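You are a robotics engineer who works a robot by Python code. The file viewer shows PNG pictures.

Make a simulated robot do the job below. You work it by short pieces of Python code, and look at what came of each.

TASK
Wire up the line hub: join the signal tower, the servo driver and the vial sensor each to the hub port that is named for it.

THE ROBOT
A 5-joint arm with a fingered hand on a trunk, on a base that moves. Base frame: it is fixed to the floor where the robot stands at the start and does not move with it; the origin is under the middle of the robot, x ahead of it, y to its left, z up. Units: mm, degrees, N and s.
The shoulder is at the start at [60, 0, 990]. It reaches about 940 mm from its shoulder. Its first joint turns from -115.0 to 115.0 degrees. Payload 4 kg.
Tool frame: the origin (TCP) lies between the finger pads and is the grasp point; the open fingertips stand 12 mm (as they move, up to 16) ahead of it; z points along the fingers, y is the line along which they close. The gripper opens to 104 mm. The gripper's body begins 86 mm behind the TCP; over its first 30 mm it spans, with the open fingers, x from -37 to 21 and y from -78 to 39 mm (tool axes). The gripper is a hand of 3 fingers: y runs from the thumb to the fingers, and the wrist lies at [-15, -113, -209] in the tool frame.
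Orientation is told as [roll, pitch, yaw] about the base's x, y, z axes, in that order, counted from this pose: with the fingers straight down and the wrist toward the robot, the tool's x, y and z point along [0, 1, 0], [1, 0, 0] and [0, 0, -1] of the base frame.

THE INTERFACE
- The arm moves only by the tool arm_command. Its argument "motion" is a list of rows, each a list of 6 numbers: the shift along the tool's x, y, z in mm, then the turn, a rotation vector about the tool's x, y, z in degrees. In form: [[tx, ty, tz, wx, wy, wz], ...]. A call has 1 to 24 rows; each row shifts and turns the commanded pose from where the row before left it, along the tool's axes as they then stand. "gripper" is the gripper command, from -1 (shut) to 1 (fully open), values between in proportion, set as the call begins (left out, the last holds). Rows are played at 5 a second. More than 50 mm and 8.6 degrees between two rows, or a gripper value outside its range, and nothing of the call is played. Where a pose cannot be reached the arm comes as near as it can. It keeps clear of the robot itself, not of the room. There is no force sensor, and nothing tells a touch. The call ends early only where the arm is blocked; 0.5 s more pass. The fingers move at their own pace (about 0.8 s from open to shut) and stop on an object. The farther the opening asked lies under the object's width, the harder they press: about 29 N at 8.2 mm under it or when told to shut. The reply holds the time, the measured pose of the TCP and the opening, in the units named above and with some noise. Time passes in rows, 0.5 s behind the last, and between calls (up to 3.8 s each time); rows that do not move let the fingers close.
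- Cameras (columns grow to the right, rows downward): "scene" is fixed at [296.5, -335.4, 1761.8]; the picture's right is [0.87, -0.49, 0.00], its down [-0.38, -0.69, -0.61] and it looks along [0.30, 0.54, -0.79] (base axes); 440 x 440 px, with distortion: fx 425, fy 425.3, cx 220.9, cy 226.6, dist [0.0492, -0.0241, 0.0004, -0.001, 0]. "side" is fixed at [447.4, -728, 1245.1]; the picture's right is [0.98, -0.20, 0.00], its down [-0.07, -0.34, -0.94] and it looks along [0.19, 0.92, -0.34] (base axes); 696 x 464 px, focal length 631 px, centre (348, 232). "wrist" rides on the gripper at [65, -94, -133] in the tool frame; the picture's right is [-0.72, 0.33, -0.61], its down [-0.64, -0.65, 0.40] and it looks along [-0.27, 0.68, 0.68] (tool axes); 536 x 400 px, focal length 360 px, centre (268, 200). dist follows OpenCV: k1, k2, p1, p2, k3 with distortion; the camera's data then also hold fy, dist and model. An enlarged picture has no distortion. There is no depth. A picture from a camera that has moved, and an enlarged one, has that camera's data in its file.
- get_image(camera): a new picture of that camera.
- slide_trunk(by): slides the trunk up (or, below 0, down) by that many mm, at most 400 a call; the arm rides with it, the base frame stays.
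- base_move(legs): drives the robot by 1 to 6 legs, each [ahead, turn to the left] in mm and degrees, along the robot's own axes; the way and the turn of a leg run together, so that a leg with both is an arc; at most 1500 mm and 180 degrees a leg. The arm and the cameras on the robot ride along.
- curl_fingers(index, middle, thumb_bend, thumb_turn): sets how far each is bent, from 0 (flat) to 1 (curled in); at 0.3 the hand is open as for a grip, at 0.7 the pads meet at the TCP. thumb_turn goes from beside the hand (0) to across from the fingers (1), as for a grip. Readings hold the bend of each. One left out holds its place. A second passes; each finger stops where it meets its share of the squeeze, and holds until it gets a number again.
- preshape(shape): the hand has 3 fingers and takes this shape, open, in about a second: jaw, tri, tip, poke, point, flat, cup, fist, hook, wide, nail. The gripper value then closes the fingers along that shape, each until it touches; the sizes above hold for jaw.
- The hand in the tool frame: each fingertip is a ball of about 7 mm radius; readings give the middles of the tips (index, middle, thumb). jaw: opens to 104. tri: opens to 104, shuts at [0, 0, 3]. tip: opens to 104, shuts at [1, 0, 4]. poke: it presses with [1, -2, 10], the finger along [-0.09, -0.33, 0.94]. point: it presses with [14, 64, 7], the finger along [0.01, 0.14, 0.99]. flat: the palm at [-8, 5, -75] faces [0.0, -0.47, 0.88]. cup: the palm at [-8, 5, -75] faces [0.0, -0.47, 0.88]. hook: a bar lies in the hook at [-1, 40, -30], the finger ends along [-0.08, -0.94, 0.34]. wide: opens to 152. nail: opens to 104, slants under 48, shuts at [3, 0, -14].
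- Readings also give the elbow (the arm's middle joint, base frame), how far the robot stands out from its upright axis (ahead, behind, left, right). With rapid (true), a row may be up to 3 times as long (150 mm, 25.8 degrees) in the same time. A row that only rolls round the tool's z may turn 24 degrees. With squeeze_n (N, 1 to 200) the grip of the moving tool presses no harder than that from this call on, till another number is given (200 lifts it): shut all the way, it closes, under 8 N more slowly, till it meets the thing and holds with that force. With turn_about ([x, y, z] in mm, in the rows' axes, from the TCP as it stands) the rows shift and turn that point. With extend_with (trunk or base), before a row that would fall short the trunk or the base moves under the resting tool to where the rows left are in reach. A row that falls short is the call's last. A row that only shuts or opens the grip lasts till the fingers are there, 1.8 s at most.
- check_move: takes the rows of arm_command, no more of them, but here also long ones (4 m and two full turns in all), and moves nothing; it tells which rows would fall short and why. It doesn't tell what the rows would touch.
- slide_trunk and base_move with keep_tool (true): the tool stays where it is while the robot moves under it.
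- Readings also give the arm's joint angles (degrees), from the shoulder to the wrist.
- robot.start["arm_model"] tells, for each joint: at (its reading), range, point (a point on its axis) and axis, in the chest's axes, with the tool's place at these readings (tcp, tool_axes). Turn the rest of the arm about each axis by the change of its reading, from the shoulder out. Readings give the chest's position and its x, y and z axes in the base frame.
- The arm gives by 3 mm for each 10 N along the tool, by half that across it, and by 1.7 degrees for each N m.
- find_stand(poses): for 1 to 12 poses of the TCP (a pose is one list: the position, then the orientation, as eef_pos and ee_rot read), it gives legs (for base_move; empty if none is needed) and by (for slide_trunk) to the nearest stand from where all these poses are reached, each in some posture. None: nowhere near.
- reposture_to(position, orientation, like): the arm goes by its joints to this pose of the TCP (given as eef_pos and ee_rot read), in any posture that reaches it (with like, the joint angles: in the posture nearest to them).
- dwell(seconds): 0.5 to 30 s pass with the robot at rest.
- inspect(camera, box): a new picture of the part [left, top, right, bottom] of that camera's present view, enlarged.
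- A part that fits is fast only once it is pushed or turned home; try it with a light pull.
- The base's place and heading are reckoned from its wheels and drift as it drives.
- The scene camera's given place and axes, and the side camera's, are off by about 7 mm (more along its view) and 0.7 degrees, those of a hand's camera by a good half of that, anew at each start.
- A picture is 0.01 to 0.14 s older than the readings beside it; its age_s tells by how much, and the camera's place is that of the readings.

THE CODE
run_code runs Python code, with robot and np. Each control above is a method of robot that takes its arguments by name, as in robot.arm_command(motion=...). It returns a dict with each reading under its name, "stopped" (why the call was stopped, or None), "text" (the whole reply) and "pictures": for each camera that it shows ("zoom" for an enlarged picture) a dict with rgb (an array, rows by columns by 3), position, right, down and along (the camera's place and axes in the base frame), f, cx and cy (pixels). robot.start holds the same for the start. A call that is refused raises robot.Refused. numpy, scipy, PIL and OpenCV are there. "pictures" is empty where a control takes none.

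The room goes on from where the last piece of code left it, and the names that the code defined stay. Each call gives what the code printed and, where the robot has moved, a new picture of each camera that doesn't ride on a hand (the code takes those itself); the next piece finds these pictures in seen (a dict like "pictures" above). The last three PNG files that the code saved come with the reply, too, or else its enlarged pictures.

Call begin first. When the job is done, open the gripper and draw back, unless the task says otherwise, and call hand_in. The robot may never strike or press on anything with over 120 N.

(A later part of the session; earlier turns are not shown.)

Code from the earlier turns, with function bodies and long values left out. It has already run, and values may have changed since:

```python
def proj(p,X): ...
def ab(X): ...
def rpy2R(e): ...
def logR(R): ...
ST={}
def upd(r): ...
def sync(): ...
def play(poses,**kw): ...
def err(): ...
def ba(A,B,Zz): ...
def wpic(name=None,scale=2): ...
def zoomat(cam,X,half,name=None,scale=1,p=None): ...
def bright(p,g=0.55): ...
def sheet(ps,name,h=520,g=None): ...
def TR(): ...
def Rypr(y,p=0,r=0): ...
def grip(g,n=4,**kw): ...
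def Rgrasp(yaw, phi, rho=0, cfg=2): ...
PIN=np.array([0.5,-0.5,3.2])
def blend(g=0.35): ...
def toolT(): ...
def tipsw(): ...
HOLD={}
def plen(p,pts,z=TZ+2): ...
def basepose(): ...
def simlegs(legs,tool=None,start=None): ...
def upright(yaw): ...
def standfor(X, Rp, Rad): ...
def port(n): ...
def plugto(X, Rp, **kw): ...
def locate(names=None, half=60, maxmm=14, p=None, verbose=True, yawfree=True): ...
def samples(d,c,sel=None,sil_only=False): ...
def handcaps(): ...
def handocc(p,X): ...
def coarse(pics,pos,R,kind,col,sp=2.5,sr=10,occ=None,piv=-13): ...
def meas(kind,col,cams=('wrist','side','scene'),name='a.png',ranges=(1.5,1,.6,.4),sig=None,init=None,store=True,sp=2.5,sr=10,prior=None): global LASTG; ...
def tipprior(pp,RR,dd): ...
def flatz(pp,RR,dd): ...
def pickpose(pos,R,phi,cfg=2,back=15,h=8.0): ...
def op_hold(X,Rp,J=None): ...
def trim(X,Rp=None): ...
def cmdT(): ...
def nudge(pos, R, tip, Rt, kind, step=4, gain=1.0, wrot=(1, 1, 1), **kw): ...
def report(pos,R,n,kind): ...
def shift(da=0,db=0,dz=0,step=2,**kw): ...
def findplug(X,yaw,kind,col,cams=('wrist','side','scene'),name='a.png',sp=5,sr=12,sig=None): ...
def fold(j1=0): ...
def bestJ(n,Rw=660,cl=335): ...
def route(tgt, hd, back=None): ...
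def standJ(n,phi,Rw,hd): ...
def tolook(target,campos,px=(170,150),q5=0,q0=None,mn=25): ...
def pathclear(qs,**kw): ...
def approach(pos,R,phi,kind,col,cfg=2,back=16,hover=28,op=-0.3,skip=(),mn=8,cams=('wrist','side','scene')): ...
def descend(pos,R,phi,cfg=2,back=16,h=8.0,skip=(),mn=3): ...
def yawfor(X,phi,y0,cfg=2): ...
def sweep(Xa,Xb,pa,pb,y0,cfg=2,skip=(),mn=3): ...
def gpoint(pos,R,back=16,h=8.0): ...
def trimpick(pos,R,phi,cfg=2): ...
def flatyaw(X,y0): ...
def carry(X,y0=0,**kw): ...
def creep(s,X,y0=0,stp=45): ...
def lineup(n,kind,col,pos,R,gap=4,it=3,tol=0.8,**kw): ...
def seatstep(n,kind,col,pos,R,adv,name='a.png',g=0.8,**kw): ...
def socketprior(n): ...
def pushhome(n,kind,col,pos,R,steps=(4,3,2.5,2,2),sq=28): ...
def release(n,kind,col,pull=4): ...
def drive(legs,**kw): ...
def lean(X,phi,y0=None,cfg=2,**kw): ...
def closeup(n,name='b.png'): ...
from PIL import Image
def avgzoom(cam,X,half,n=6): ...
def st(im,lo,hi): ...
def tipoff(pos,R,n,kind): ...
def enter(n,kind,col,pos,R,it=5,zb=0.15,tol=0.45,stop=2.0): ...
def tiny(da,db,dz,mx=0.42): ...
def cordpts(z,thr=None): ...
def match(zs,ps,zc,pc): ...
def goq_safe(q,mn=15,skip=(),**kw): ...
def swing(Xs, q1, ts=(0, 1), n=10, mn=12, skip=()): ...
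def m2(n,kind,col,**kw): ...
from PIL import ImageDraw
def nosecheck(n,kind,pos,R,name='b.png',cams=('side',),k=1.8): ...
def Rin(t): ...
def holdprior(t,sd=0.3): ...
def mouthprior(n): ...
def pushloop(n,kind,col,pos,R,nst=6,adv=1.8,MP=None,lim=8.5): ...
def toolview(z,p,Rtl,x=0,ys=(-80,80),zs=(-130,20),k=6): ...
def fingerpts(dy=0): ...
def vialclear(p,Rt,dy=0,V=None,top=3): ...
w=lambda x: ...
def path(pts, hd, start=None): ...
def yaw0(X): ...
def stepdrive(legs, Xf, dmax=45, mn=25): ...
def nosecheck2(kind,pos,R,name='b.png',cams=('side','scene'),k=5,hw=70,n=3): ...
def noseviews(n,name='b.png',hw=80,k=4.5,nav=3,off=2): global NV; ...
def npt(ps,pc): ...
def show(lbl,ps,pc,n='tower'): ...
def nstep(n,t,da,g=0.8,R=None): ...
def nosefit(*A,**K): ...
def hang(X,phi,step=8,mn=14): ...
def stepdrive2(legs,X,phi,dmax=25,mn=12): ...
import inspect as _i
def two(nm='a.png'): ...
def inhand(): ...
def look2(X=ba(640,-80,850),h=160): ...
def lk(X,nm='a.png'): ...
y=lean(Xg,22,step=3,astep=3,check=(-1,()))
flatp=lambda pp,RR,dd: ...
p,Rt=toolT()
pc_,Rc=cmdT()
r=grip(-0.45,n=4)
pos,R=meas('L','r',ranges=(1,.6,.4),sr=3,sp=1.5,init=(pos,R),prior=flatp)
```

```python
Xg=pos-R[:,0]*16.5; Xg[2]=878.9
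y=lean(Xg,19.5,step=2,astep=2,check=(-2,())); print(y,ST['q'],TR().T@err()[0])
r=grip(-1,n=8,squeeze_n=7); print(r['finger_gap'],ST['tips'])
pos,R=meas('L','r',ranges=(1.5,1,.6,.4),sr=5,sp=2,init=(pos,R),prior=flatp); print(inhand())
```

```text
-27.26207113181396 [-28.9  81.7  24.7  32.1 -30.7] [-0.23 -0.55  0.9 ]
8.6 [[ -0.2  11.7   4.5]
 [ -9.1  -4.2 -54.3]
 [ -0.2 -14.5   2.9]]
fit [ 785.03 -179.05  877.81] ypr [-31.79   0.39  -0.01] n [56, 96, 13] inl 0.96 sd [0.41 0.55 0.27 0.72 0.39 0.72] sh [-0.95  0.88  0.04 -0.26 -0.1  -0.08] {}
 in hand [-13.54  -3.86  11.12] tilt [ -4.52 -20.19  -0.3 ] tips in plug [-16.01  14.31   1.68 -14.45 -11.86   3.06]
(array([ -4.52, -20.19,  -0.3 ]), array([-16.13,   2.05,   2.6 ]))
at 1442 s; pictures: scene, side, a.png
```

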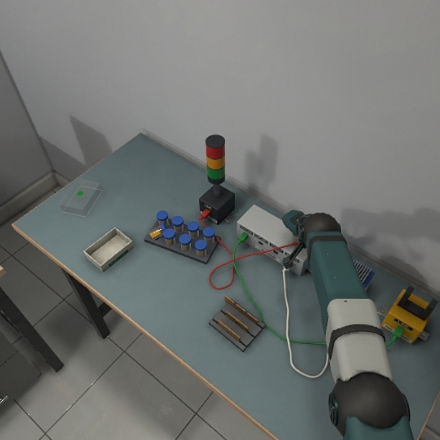

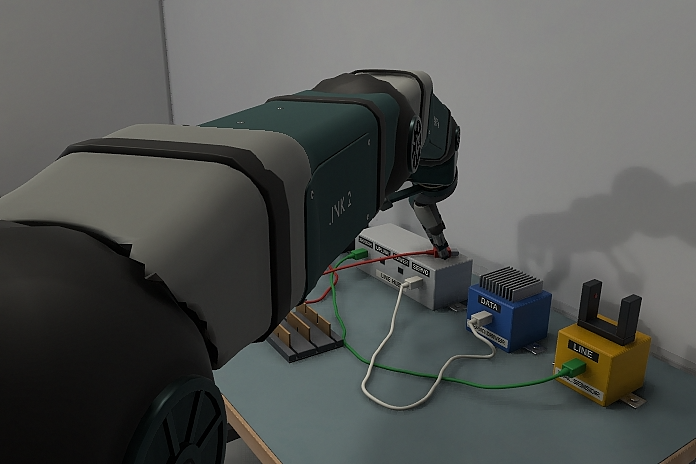

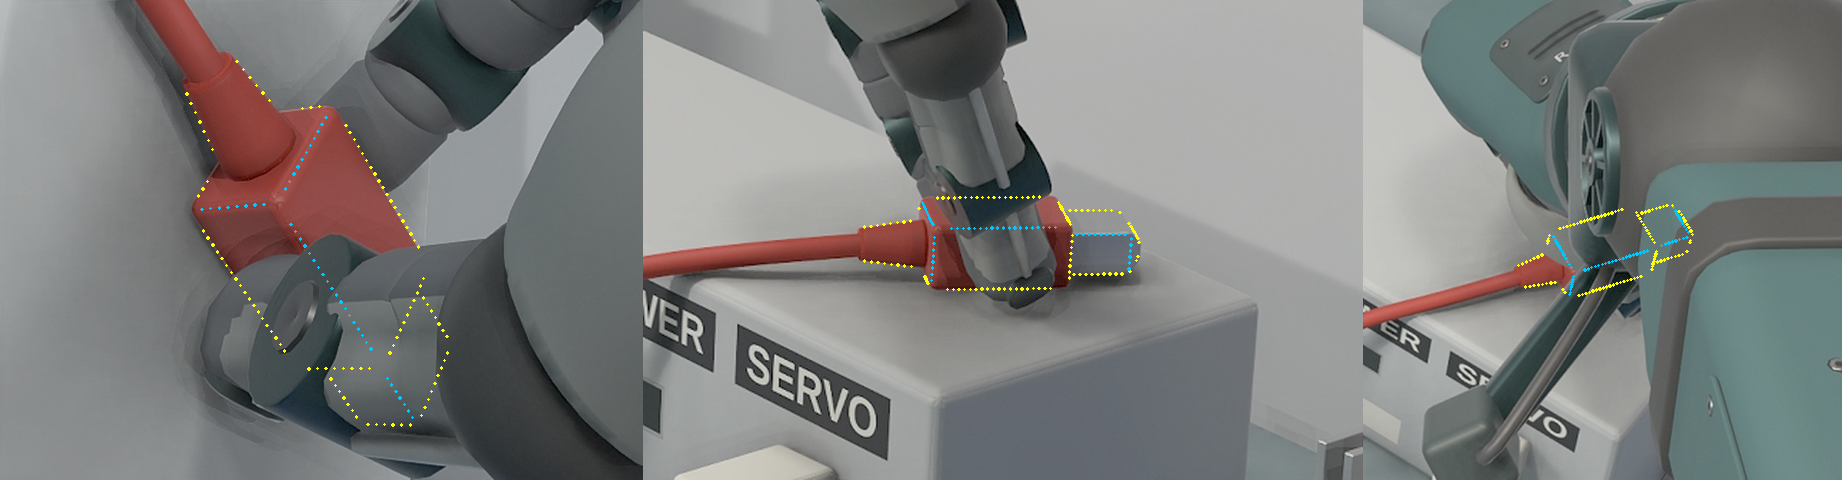

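```python
r=grip(-1,n=4,squeeze_n=2.5); print(r['finger_gap'])
Xg=ba(772.5,-169,878.5)
y=lean(Xg,34,step=2,astep=2,check=(-3,())); y=lean(Xg,48.5,step=2,astep=2,check=(-3,())); print(y,ST['q'],TR().T@err()[0],ST['tips'])
HOLD['R']=Rgrasp(0,48.5).T@Rypr(-2,0,0); HOLD['p']=PIN+HOLD['R']@np.array([16,-.7,-1.5])
pos,R=meas('L','r',ranges=(1.5,1,.6,.4),sr=5,sp=2,prior=tipprior); print(inhand())
```

```text
9.1
-4.931256321727576 [-30.4  69.7  58.2  -5.9 -61.8] [0.22 0.02 1.  ] [[  0.3  12.7   4.8]
 [ -9.9  -3.2 -53.4]
 [ -0.2 -14.6   2.6]]
fit [ 787.57 -173.35  877.23] ypr [-13.02   0.1    0.02] n [54, 68, 7] inl 0.92 sd [0.44 0.7  0.51 0.76 0.46 1.06] sh [ 0.01 -0.46  0.14 -0.01 -0.17 -0.05] {}
 in hand [-7.34 -3.63 16.35] tilt [ -7.97 -48.5   -0.11] tips in plug [-15.87  14.25   1.95 -13.35 -12.97   3.75]
(array([ -7.97, -48.5 ,  -0.11]), array([-15.33,   0.99,   2.85]))
at 1448 s; pictures: scene, side, a.png
```

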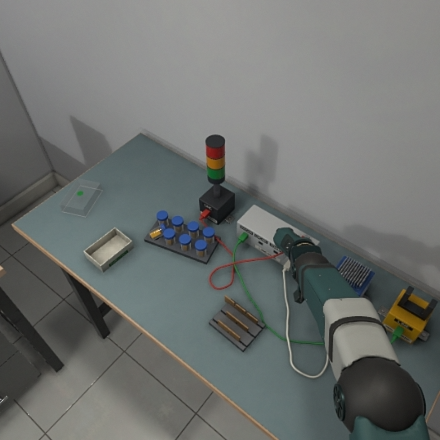

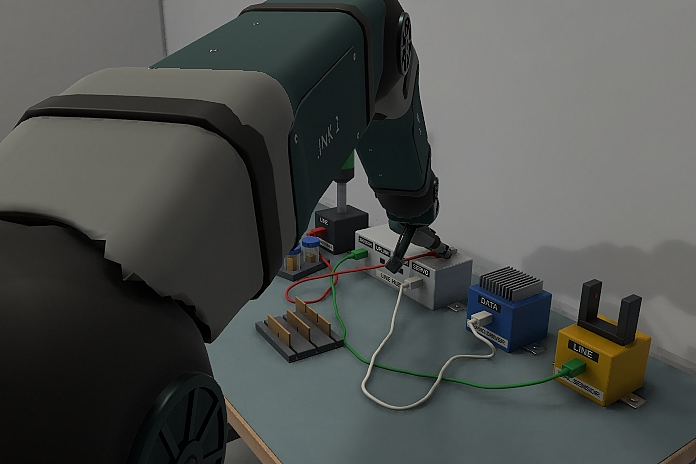

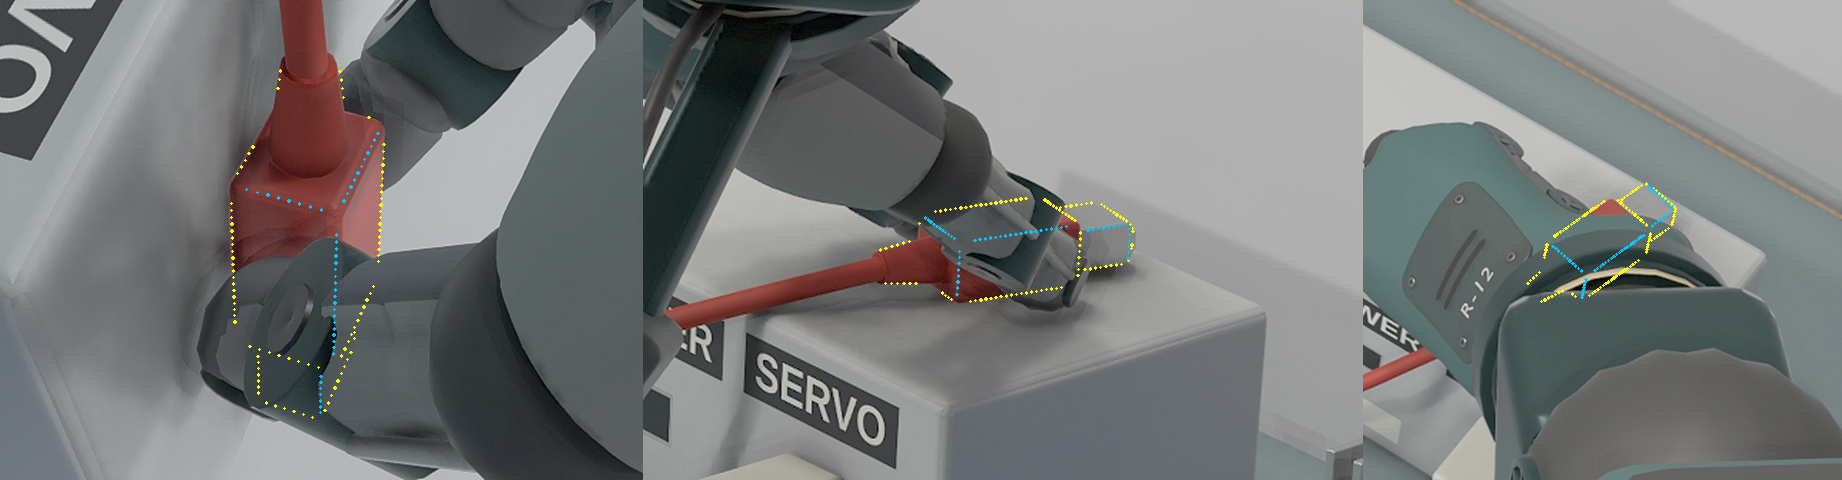

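```python
r=grip(-1,n=4,squeeze_n=10); print(r['finger_gap'])
pos,R=meas('L','r',ranges=(1.5,1,.6,.4),sr=5,sp=2,prior=tipprior,name='b.png'); print(inhand())
Xg=ba(772.5,-169,878.2)
for ph in (41,52,43,50): y=lean(Xg,ph,step=2,astep=2,check=(-3,()),bl=0)
print(y,ST['q'],TR().T@err()[0],ST['tips'])
pos,R=meas('L','r',ranges=(1.5,1,.6,.4),sr=5,sp=2,prior=tipprior); print(inhand())
```

```text
10.2
fit [ 787.53 -172.4   877.03] ypr [-11.99   0.3    0.01] n [50, 66] inl 0.96 sd [0.58 0.88 0.53 0.87 0.45 1.07] sh [ 0.03 -0.44  0.02 -0.02] {}
 in hand [-7.22 -2.84 16.51] tilt [ -6.96 -48.7   -0.08] tips in plug [-16.52  12.92   3.02 -13.27 -12.27   3.01]
(array([ -6.96, -48.7 ,  -0.08]), array([-15.27,   0.48,   2.99]))
-4.234989030772883 [-30.4  69.4  59.8  -8.5 -63. ] [-0.79 -0.32 -0.6 ] [[  0.3  12.    3.4]
 [ -9.6  -1.7 -59.4]
 [ -0.4 -12.5   3.1]]
fit [ 785.9  -173.49  877.15] ypr [-12.16  -0.04  -0.06] n [47, 63, 39] inl 0.93 sd [0.41 0.49 0.48 0.8  0.33 0.61] sh [ 0.31 -0.47  0.03  0.17 -0.19 -0.29] {}
 in hand [-8.48 -3.62 14.54] tilt [ -7.69 -49.97  -0.26] tips in plug [-16.19  13.53   0.48 -12.6  -10.71   1.14]
(array([ -7.69, -49.97,  -0.26]), array([-14.75,   1.11,   0.42]))
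at 1455 s; pictures: scene, side, b.png, a.png
```

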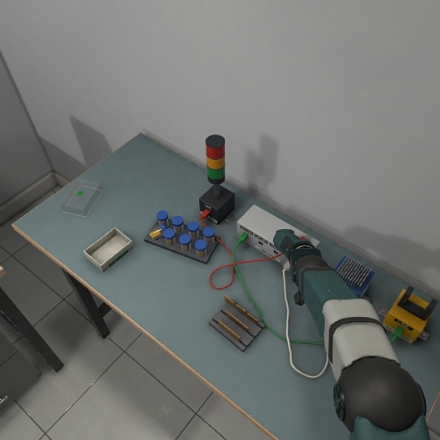

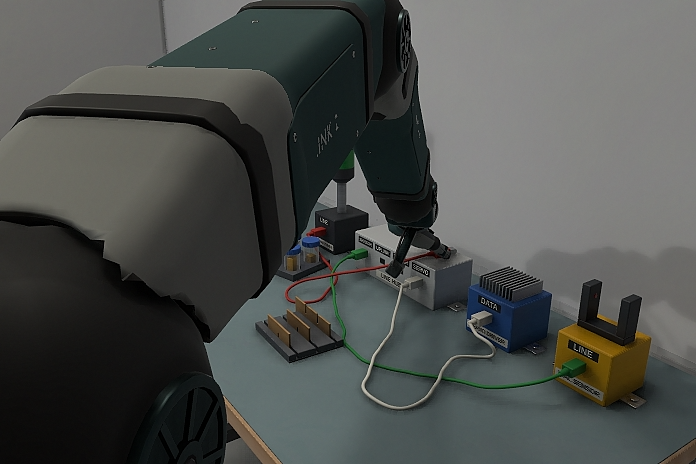

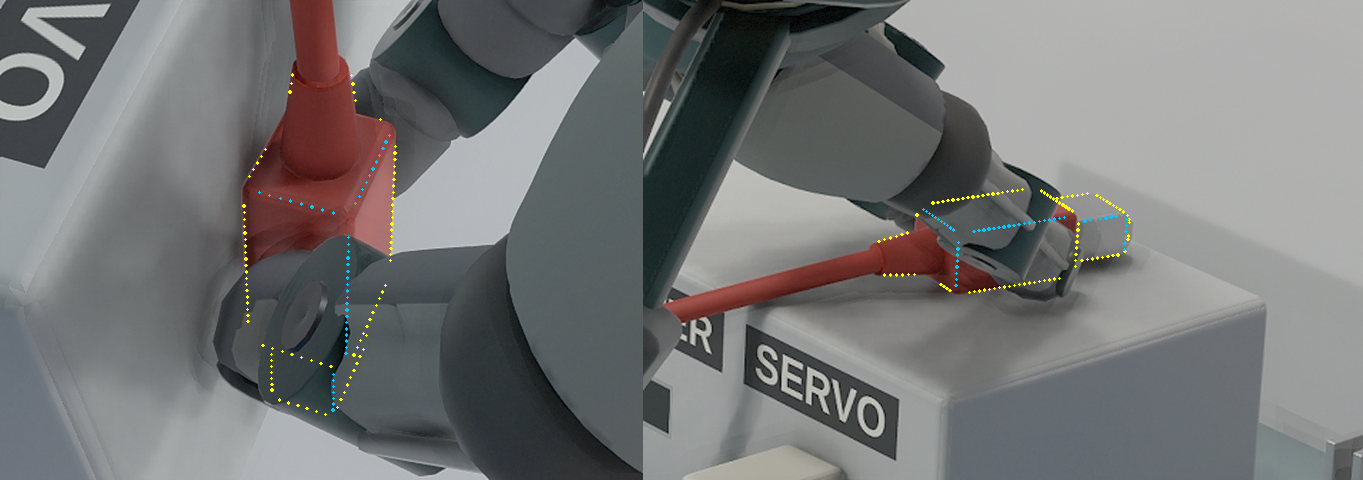

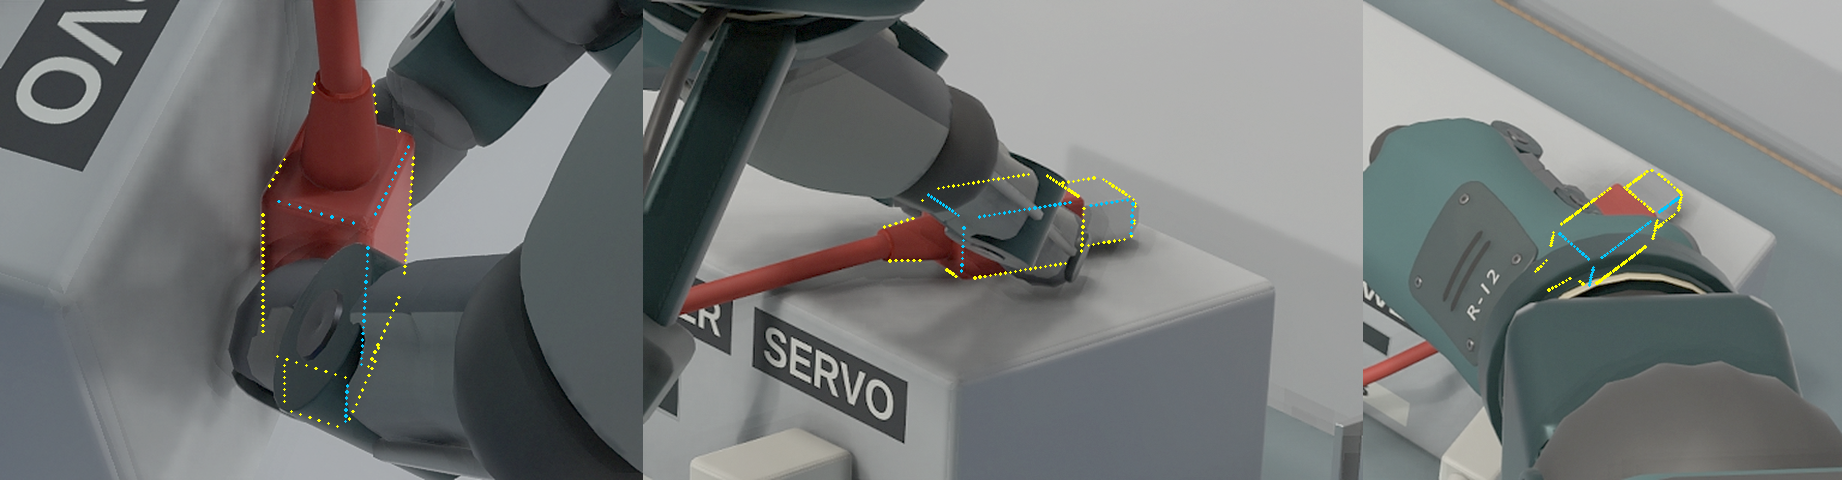

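```python
r=grip(-1,n=4,squeeze_n=14); print(r['finger_gap'])
shift(0,0,16,step=5)
lean(ba(735,-215,898),50,step=8,check=(8,()))
lean(ba(700,-245,880),50,step=8,check=(8,()))
locate()
lean(ba(698,-250,857),50,step=6,check=(5,()))
pos,R=meas('L','r',ranges=(1.5,1,.6,.4),sr=4,sp=2,prior=tipprior); print(inhand())
zs=zoomat('side',ba(728,-270,850),45); zw=zoomat('wrist',ba(728,-270,850),110)
def mark(z,pts,g=.7):
    im=Image.fromarray(np.asarray(bright(z,g)['rgb'])); dr=ImageDraw.Draw(im)
    for X in pts:
        u,v=proj(z,X); dr.ellipse([u-1.5,v-1.5,u+1.5,v+1.5],fill=(255,255,0))
    return {'rgb':np.asarray(im)}
E=[ba(728.2,-276,z) for z in range(805,870,5)]
sheet([mark(zs,E),mark(zw,E)],'b.png',560); look2()
```

```text
10.1
locate ['pUPLINK', 'pTOWER', 'lSENSOR', 'lUPLINK', 'lTOWER', 'lSERVO'] shift [ 0.03  0.65 -0.86] yaw 0.07 res [0.18 0.48 0.24 0.32 0.27 0.21]
fit [ 712.92 -252.84  858.12] ypr [-10.29 -12.18  -2.47] n [49, 63, 86] inl 0.92 sd [0.4  0.47 0.5  0.8  0.4  0.57] sh [ 0.94 -1.14  0.09  0.23 -0.09 -0.22] {}
 in hand [-10.01  -2.23  14.22] tilt [ -2.08 -38.29  -4.47] tips in plug [-16.31  14.4    2.22 -14.85 -12.07   1.26]
(array([ -2.08, -38.29,  -4.47]), array([-15.16,   0.32,   2.22]))
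at 1475 s; pictures: scene, side, a.png, b.png, c.png
```

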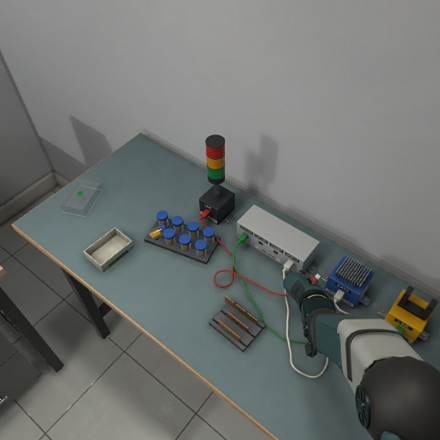

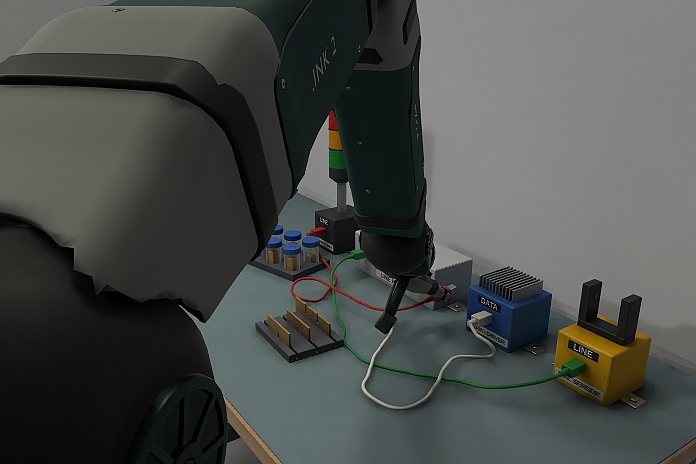

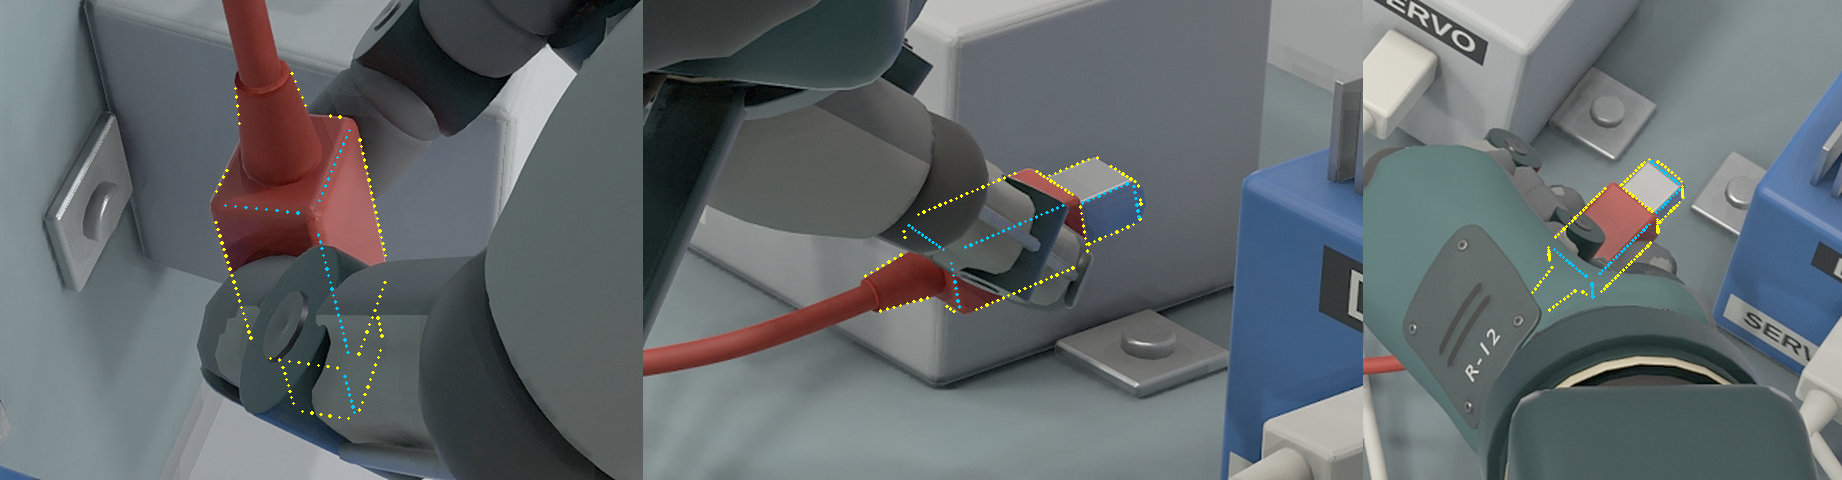

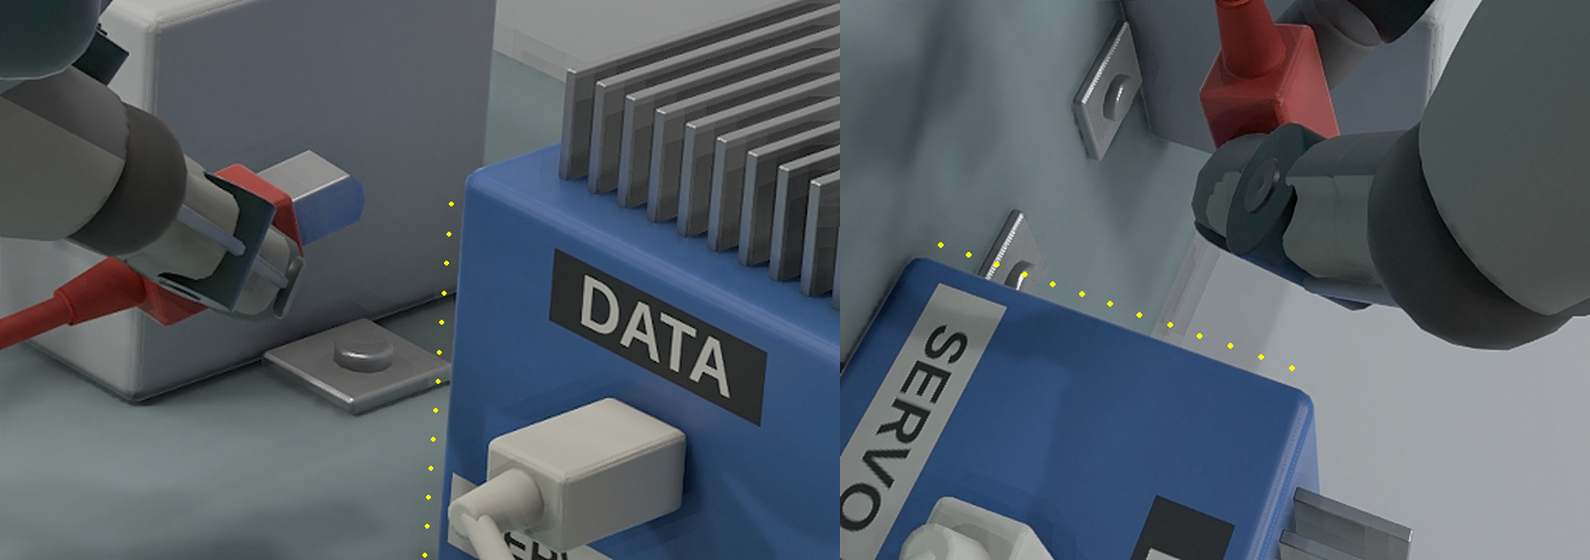

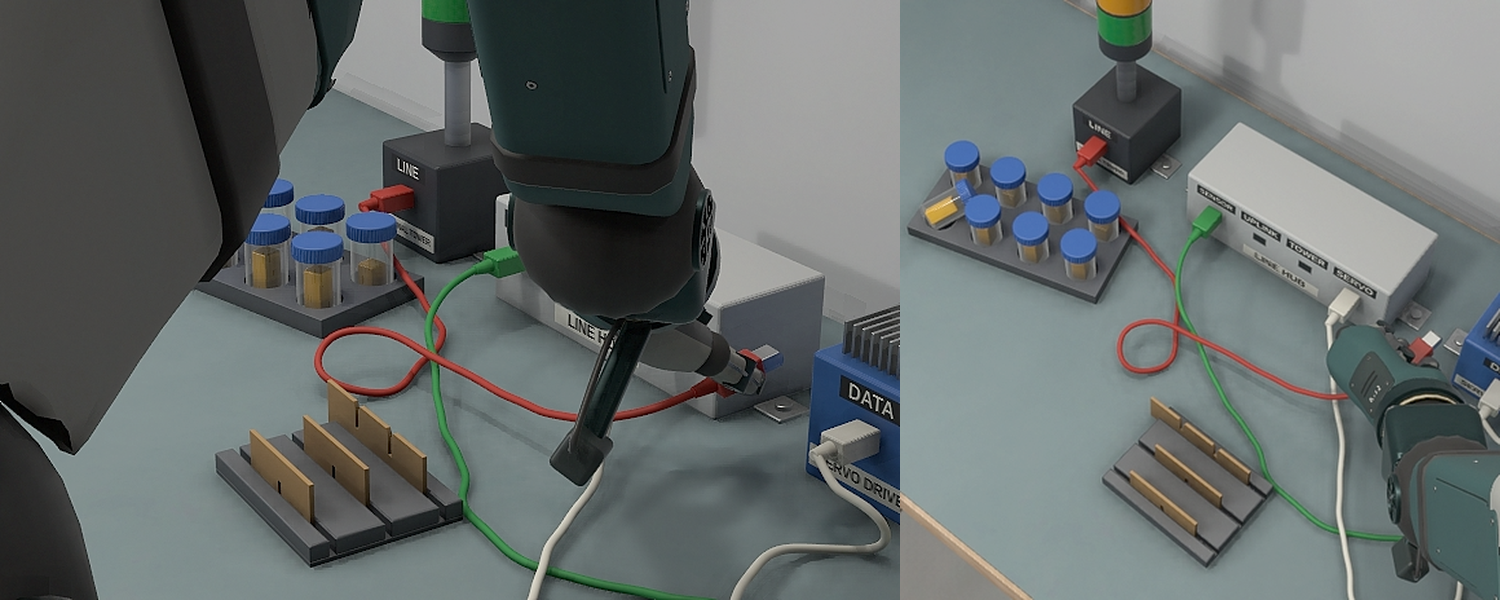

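```python
upd(robot.dwell(seconds=5))
pos,R=meas('L','r',ranges=(1,.6,.4),sr=3,sp=1.5,prior=tipprior); print(inhand()); wpic('b.png')
```

```text
fit [ 713.38 -253.49  858.72] ypr [-10.75 -16.13  -0.98] n [56, 77, 79] inl 0.94 sd [0.39 0.46 0.5  0.84 0.44 0.6 ] sh [ 1.02 -1.02  0.06  0.23 -0.09 -0.22] {}
 in hand [-10.61  -3.02  14.32] tilt [ -3.51 -34.29  -3.  ] tips in plug [-15.57  14.98   2.45 -14.06 -12.54   2.88]
(array([ -3.51, -34.29,  -3.  ]), array([-15.6 ,   0.98,   3.02]))
at 1489 s; pictures: scene, side, a.png, b.png
```

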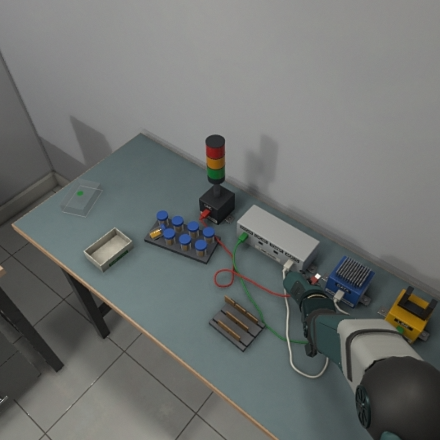

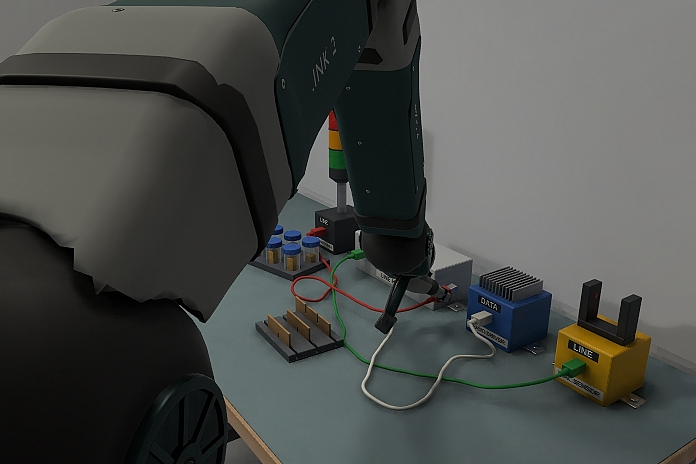

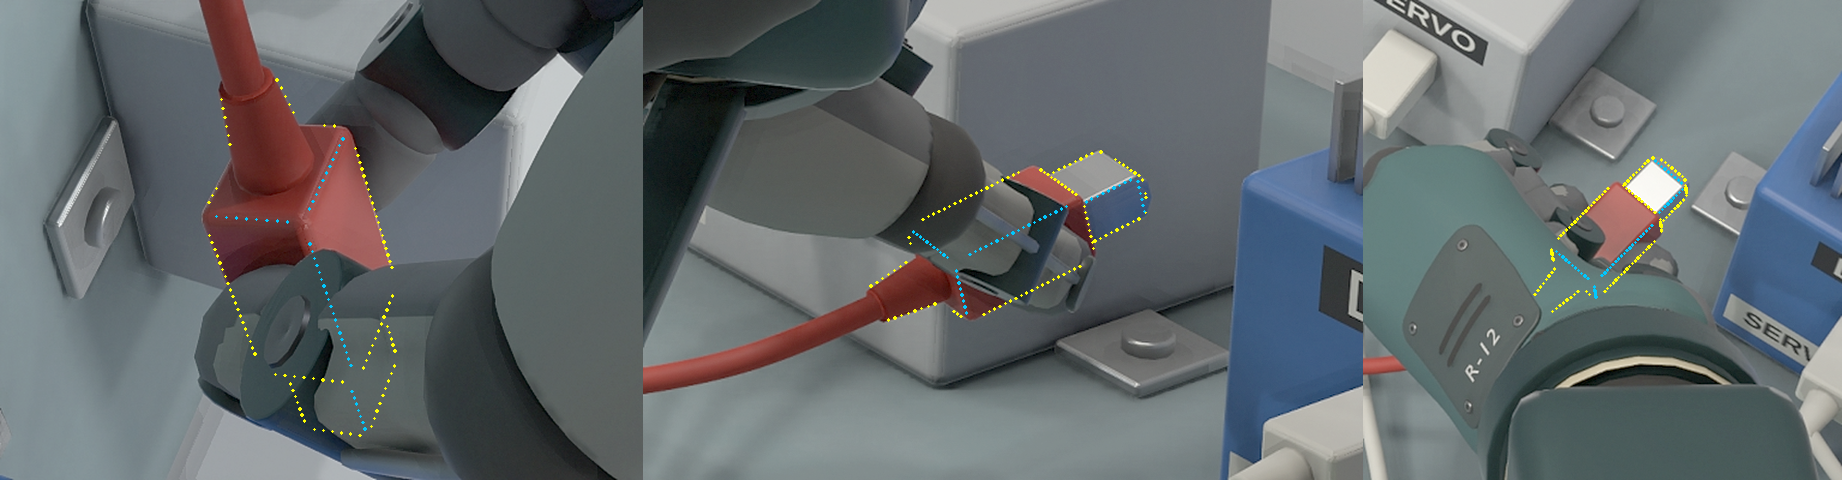

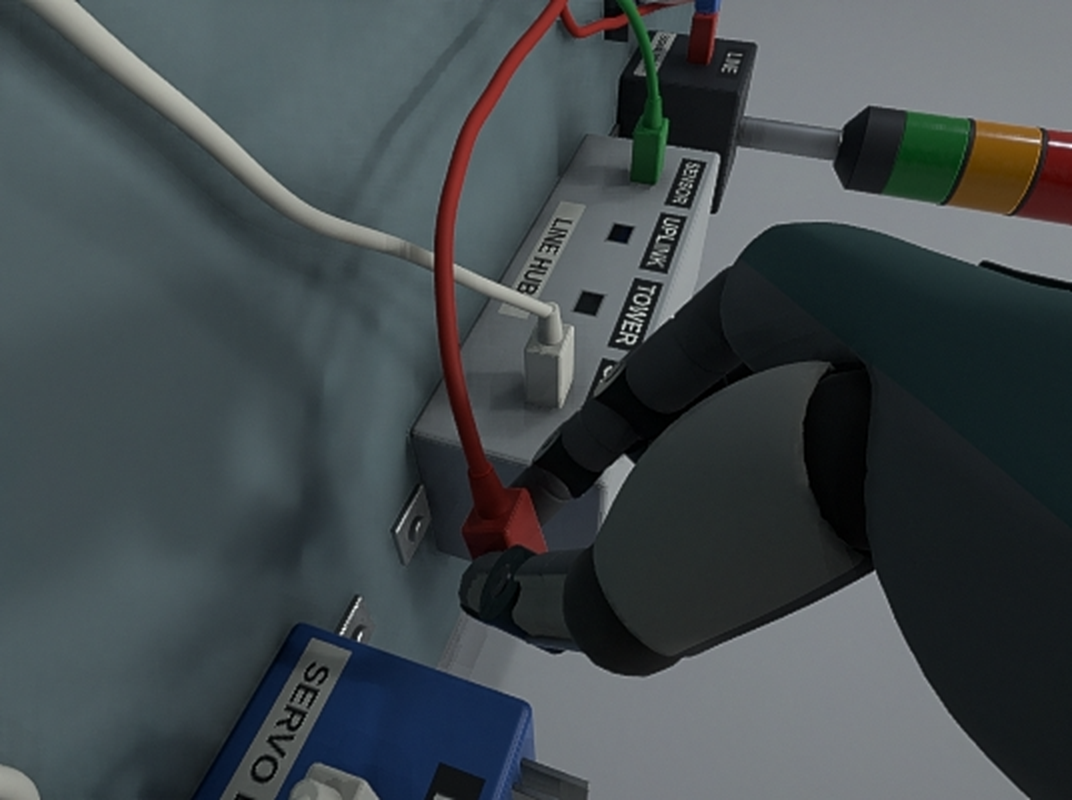

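```python
def skew():
    v=HOLD['R'].T@np.array([0,1.,0]); return np.degrees(np.arcsin(v[[0,2]]))
def ms(name='a.png',**kw):
    kw.setdefault('prior',tipprior); kw.setdefault('sr',4); kw.setdefault('sp',2)
    pos,R=meas('L','r',ranges=(1.5,1,.6,.4),name=name,**kw); print('   skew',skew(),'phi %.1f'%-inhand()[0][1],'tip',ab(pos+R[:,0]*13.2),'t',ST['r']['t']); return pos,R
pos,R=ms()
tipp=ab(pos+R[:,0]*13.2)
shift(734-tipp[0],-269-tipp[1],855-tipp[2],step=5)
pos,R=ms('b.png'); tipp=ab(pos+R[:,0]*13.2)
grip(-1,n=3,squeeze_n=8)
shift(0,-276.5-tipp[1],0,step=1.5); print(TR().T@err()[0])
pos,R=ms('c.png')
grip(-1,n=3,squeeze_n=15); shift(0,7,0,step=2)
pos,R=ms()
```

```text
fit [ 713.52 -253.62  858.94] ypr [-10.52 -17.53  -1.12] n [56, 78, 80] inl 0.94 sd [0.39 0.46 0.5  0.85 0.46 0.61] sh [ 0.98 -1.09  0.07  0.24 -0.12 -0.26] {}
 in hand [-10.88  -3.14  14.29] tilt [ -3.22 -32.89  -3.18] tips in plug [-15.68  15.14   2.68 -14.25 -12.39   3.05]
   skew [-4.94  2.67] phi 32.9 tip [ 725.89 -255.92  862.92] t 1482.8
fit [ 720.42 -267.24  849.35] ypr [ -7.16 -16.88  -1.17] n [51, 74, 79] inl 0.92 sd [0.39 0.45 0.5  0.88 0.42 0.54] sh [-0.58 -1.28  0.01 -0.06 -0.01 -0.16] {}
 in hand [-10.95  -3.    13.27] tilt [ -0.41 -33.33  -1.  ] tips in plug [-15.13  14.33   1.64 -15.31 -12.29   2.39]
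   skew [-0.96  0.84] phi 33.3 tip [ 732.96 -268.81  853.19] t 1493.6
[ 0.24  1.09 -1.2 ]
fit [ 720.44 -270.22  850.25] ypr [  1.42 -16.24  -3.16] n [54, 76, 73] inl 0.95 sd [0.4  0.46 0.51 0.94 0.5  0.57] sh [-0.49 -0.51 -0.09 -0.03 -0.02 -0.13] {}
 in hand [-10.37   0.19  12.41] tilt [  7.68 -33.79  -0.26] tips in plug [-12.03  13.81   0.49 -15.46 -12.07   2.56]
   skew [7.54 0.21] phi 33.8 tip [ 733.11 -269.91  853.94] t 1498.7
fit [ 721.34 -265.64  849.68] ypr [ -0.85 -15.     7.85] n [47, 72, 62] inl 0.94 sd [0.4  0.46 0.51 1.13 0.56 0.48] sh [ 0.78  0.09 -0.27  0.23  0.23 -0.14] {}
 in hand [-11.28   1.03  13.81] tilt [ -1.73 -35.28  12.09] tips in plug [-14.8   12.92  -0.9  -16.63 -12.66   5.2 ]
   skew [ 5.24 -9.84] phi 35.3 tip [ 734.08 -265.83  853.1 ] t 1507.3
at 1508 s; pictures: scene, side, b.png, c.png, a.png
```

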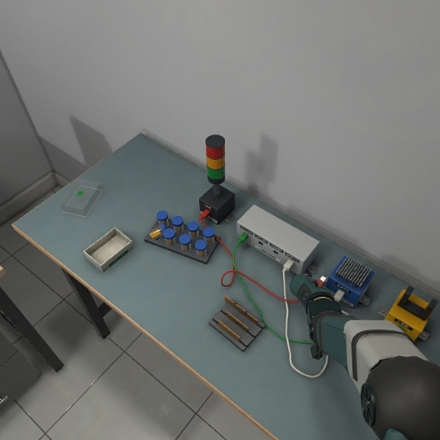

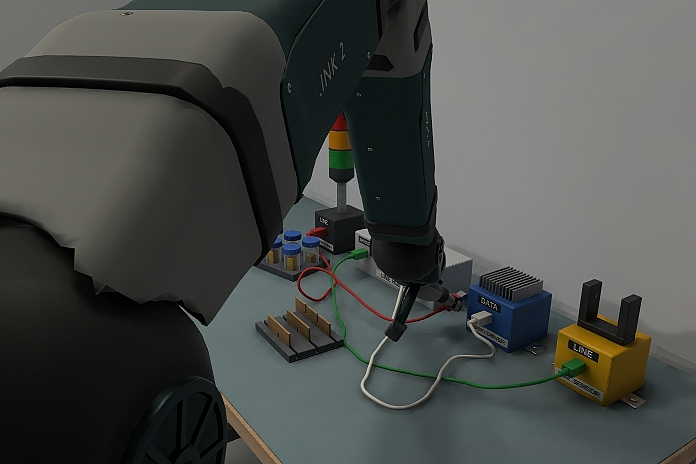

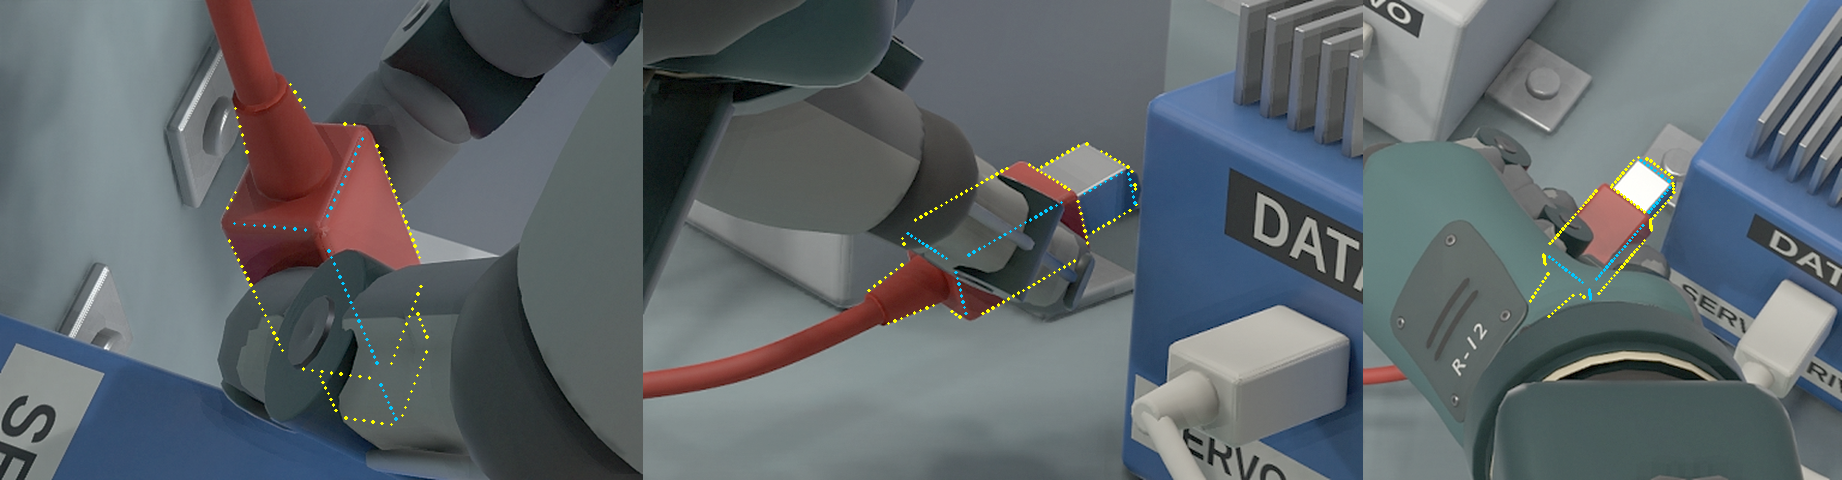

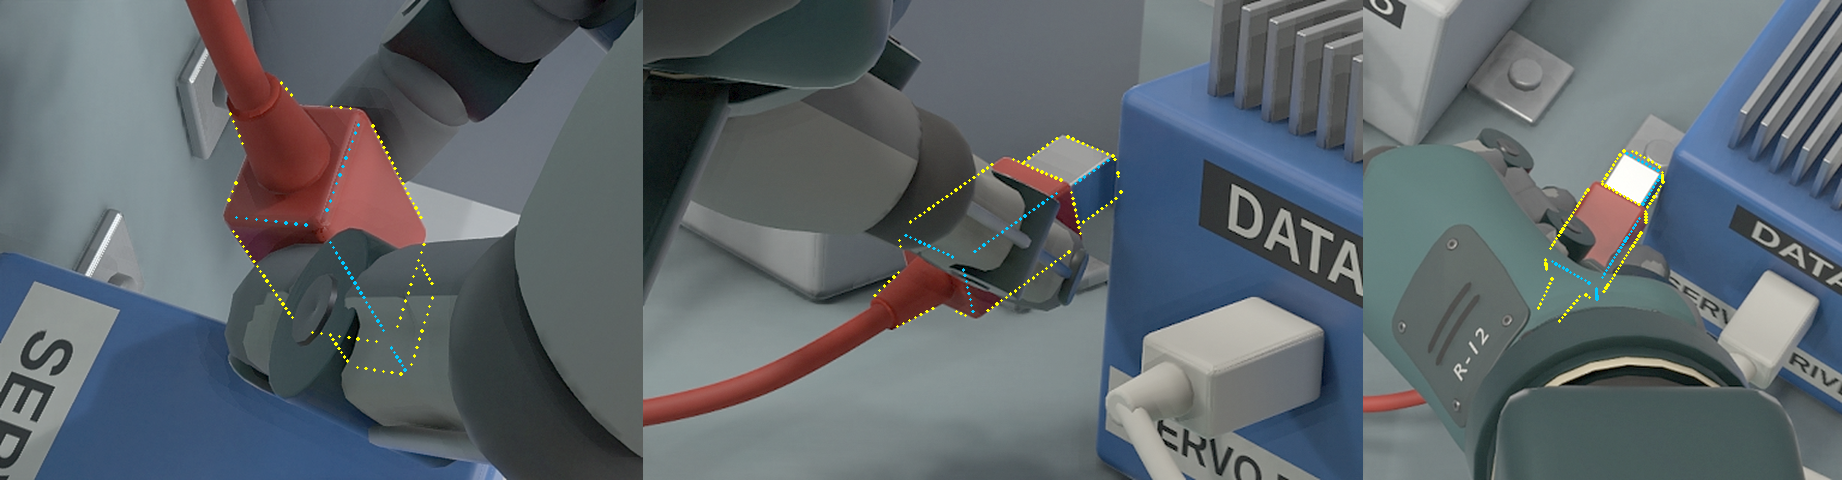

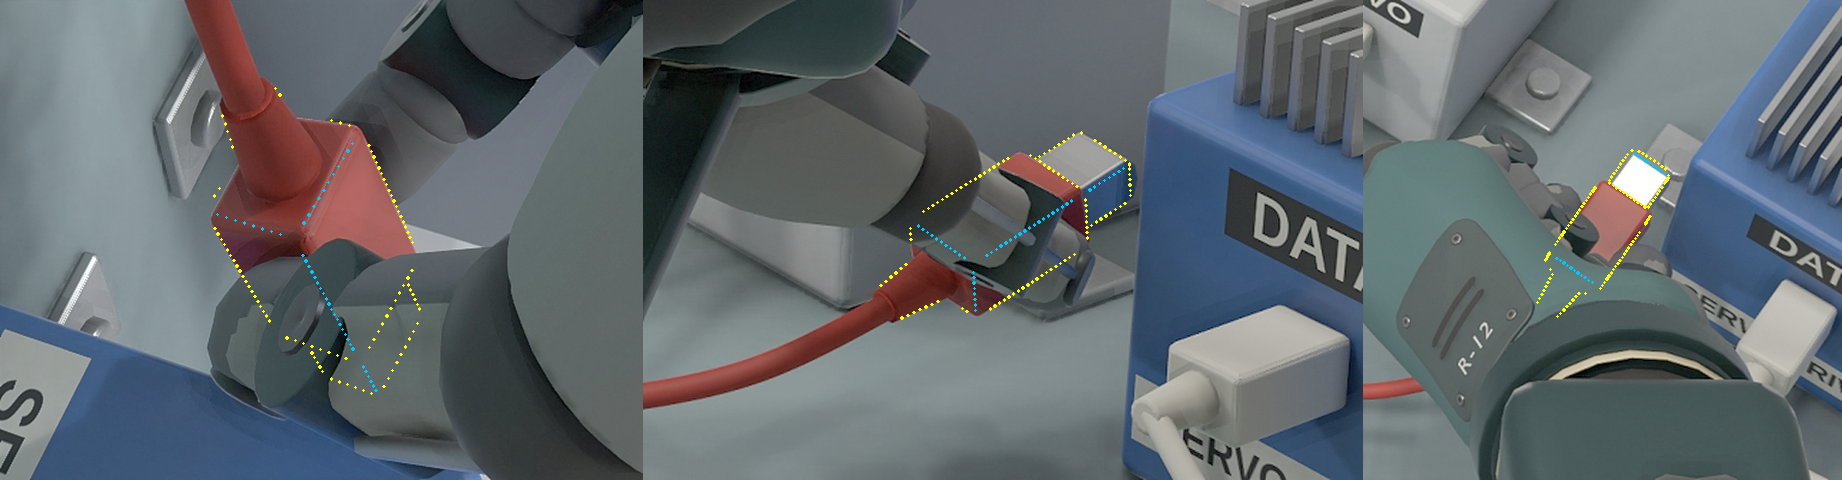

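```python
lean(ba(695,-250,862),50,step=8,check=(4,()))
lean(ba(712,-215,895),50,step=12,check=(6,()))
lean(ba(758,-150,892),50,step=12,check=(6,()))
pos,R=ms('b.png',sr=6)
grip(-1,n=3,squeeze_n=8)
lean(ba(760,-150,884),50,step=3,check=(0,()),bl=0)
lean(ba(770,-150,878.3),50,step=1.5,check=(-3,()),bl=0); print(TR().T@err()[0])
HOLD['R']=Rgrasp(0,48.5).T@Rypr(2,0,0); HOLD['p']=PIN+HOLD['R']@np.array([15.5,-.7,-1.5])
pos,R=ms(sr=6); look2()
```

```text
fit [ 772.32 -151.    893.79] ypr [  0.67 -16.22  -3.78] n [53, 70, 64] inl 0.89 sd [0.4  0.51 0.47 0.95 0.38 0.58] sh [-0.25  0.43 -0.05 -0.03  0.08  0.03] {}
 in hand [-11.42   0.89  13.88] tilt [  5.06 -33.45  -3.42] tips in plug [-13.95  12.5    0.36 -15.5  -13.68   2.11]
   skew [3.17 2.85] phi 33.5 tip [ 784.99 -150.86  897.48] t 1512.2
[-0.33  0.25  1.4 ]
fit [ 784.51 -150.51  877.53] ypr [-1.25  0.31 -0.45] n [46, 55, 33] inl 0.96 sd [0.42 0.54 0.5  0.73 0.33 0.7 ] sh [ 1.   -0.33  0.04  0.14  0.03  0.01] {}
 in hand [-7.42 -0.45 15.99] tilt [  1.98 -50.4   -0.25] tips in plug [-13.17  13.56   1.65 -15.01 -13.5    2.4 ]
   skew [1.79 0.16] phi 50.4 tip [ 797.7  -150.8   877.46] t 1515.8
at 1516 s; pictures: scene, side, b.png, a.png, c.png
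```

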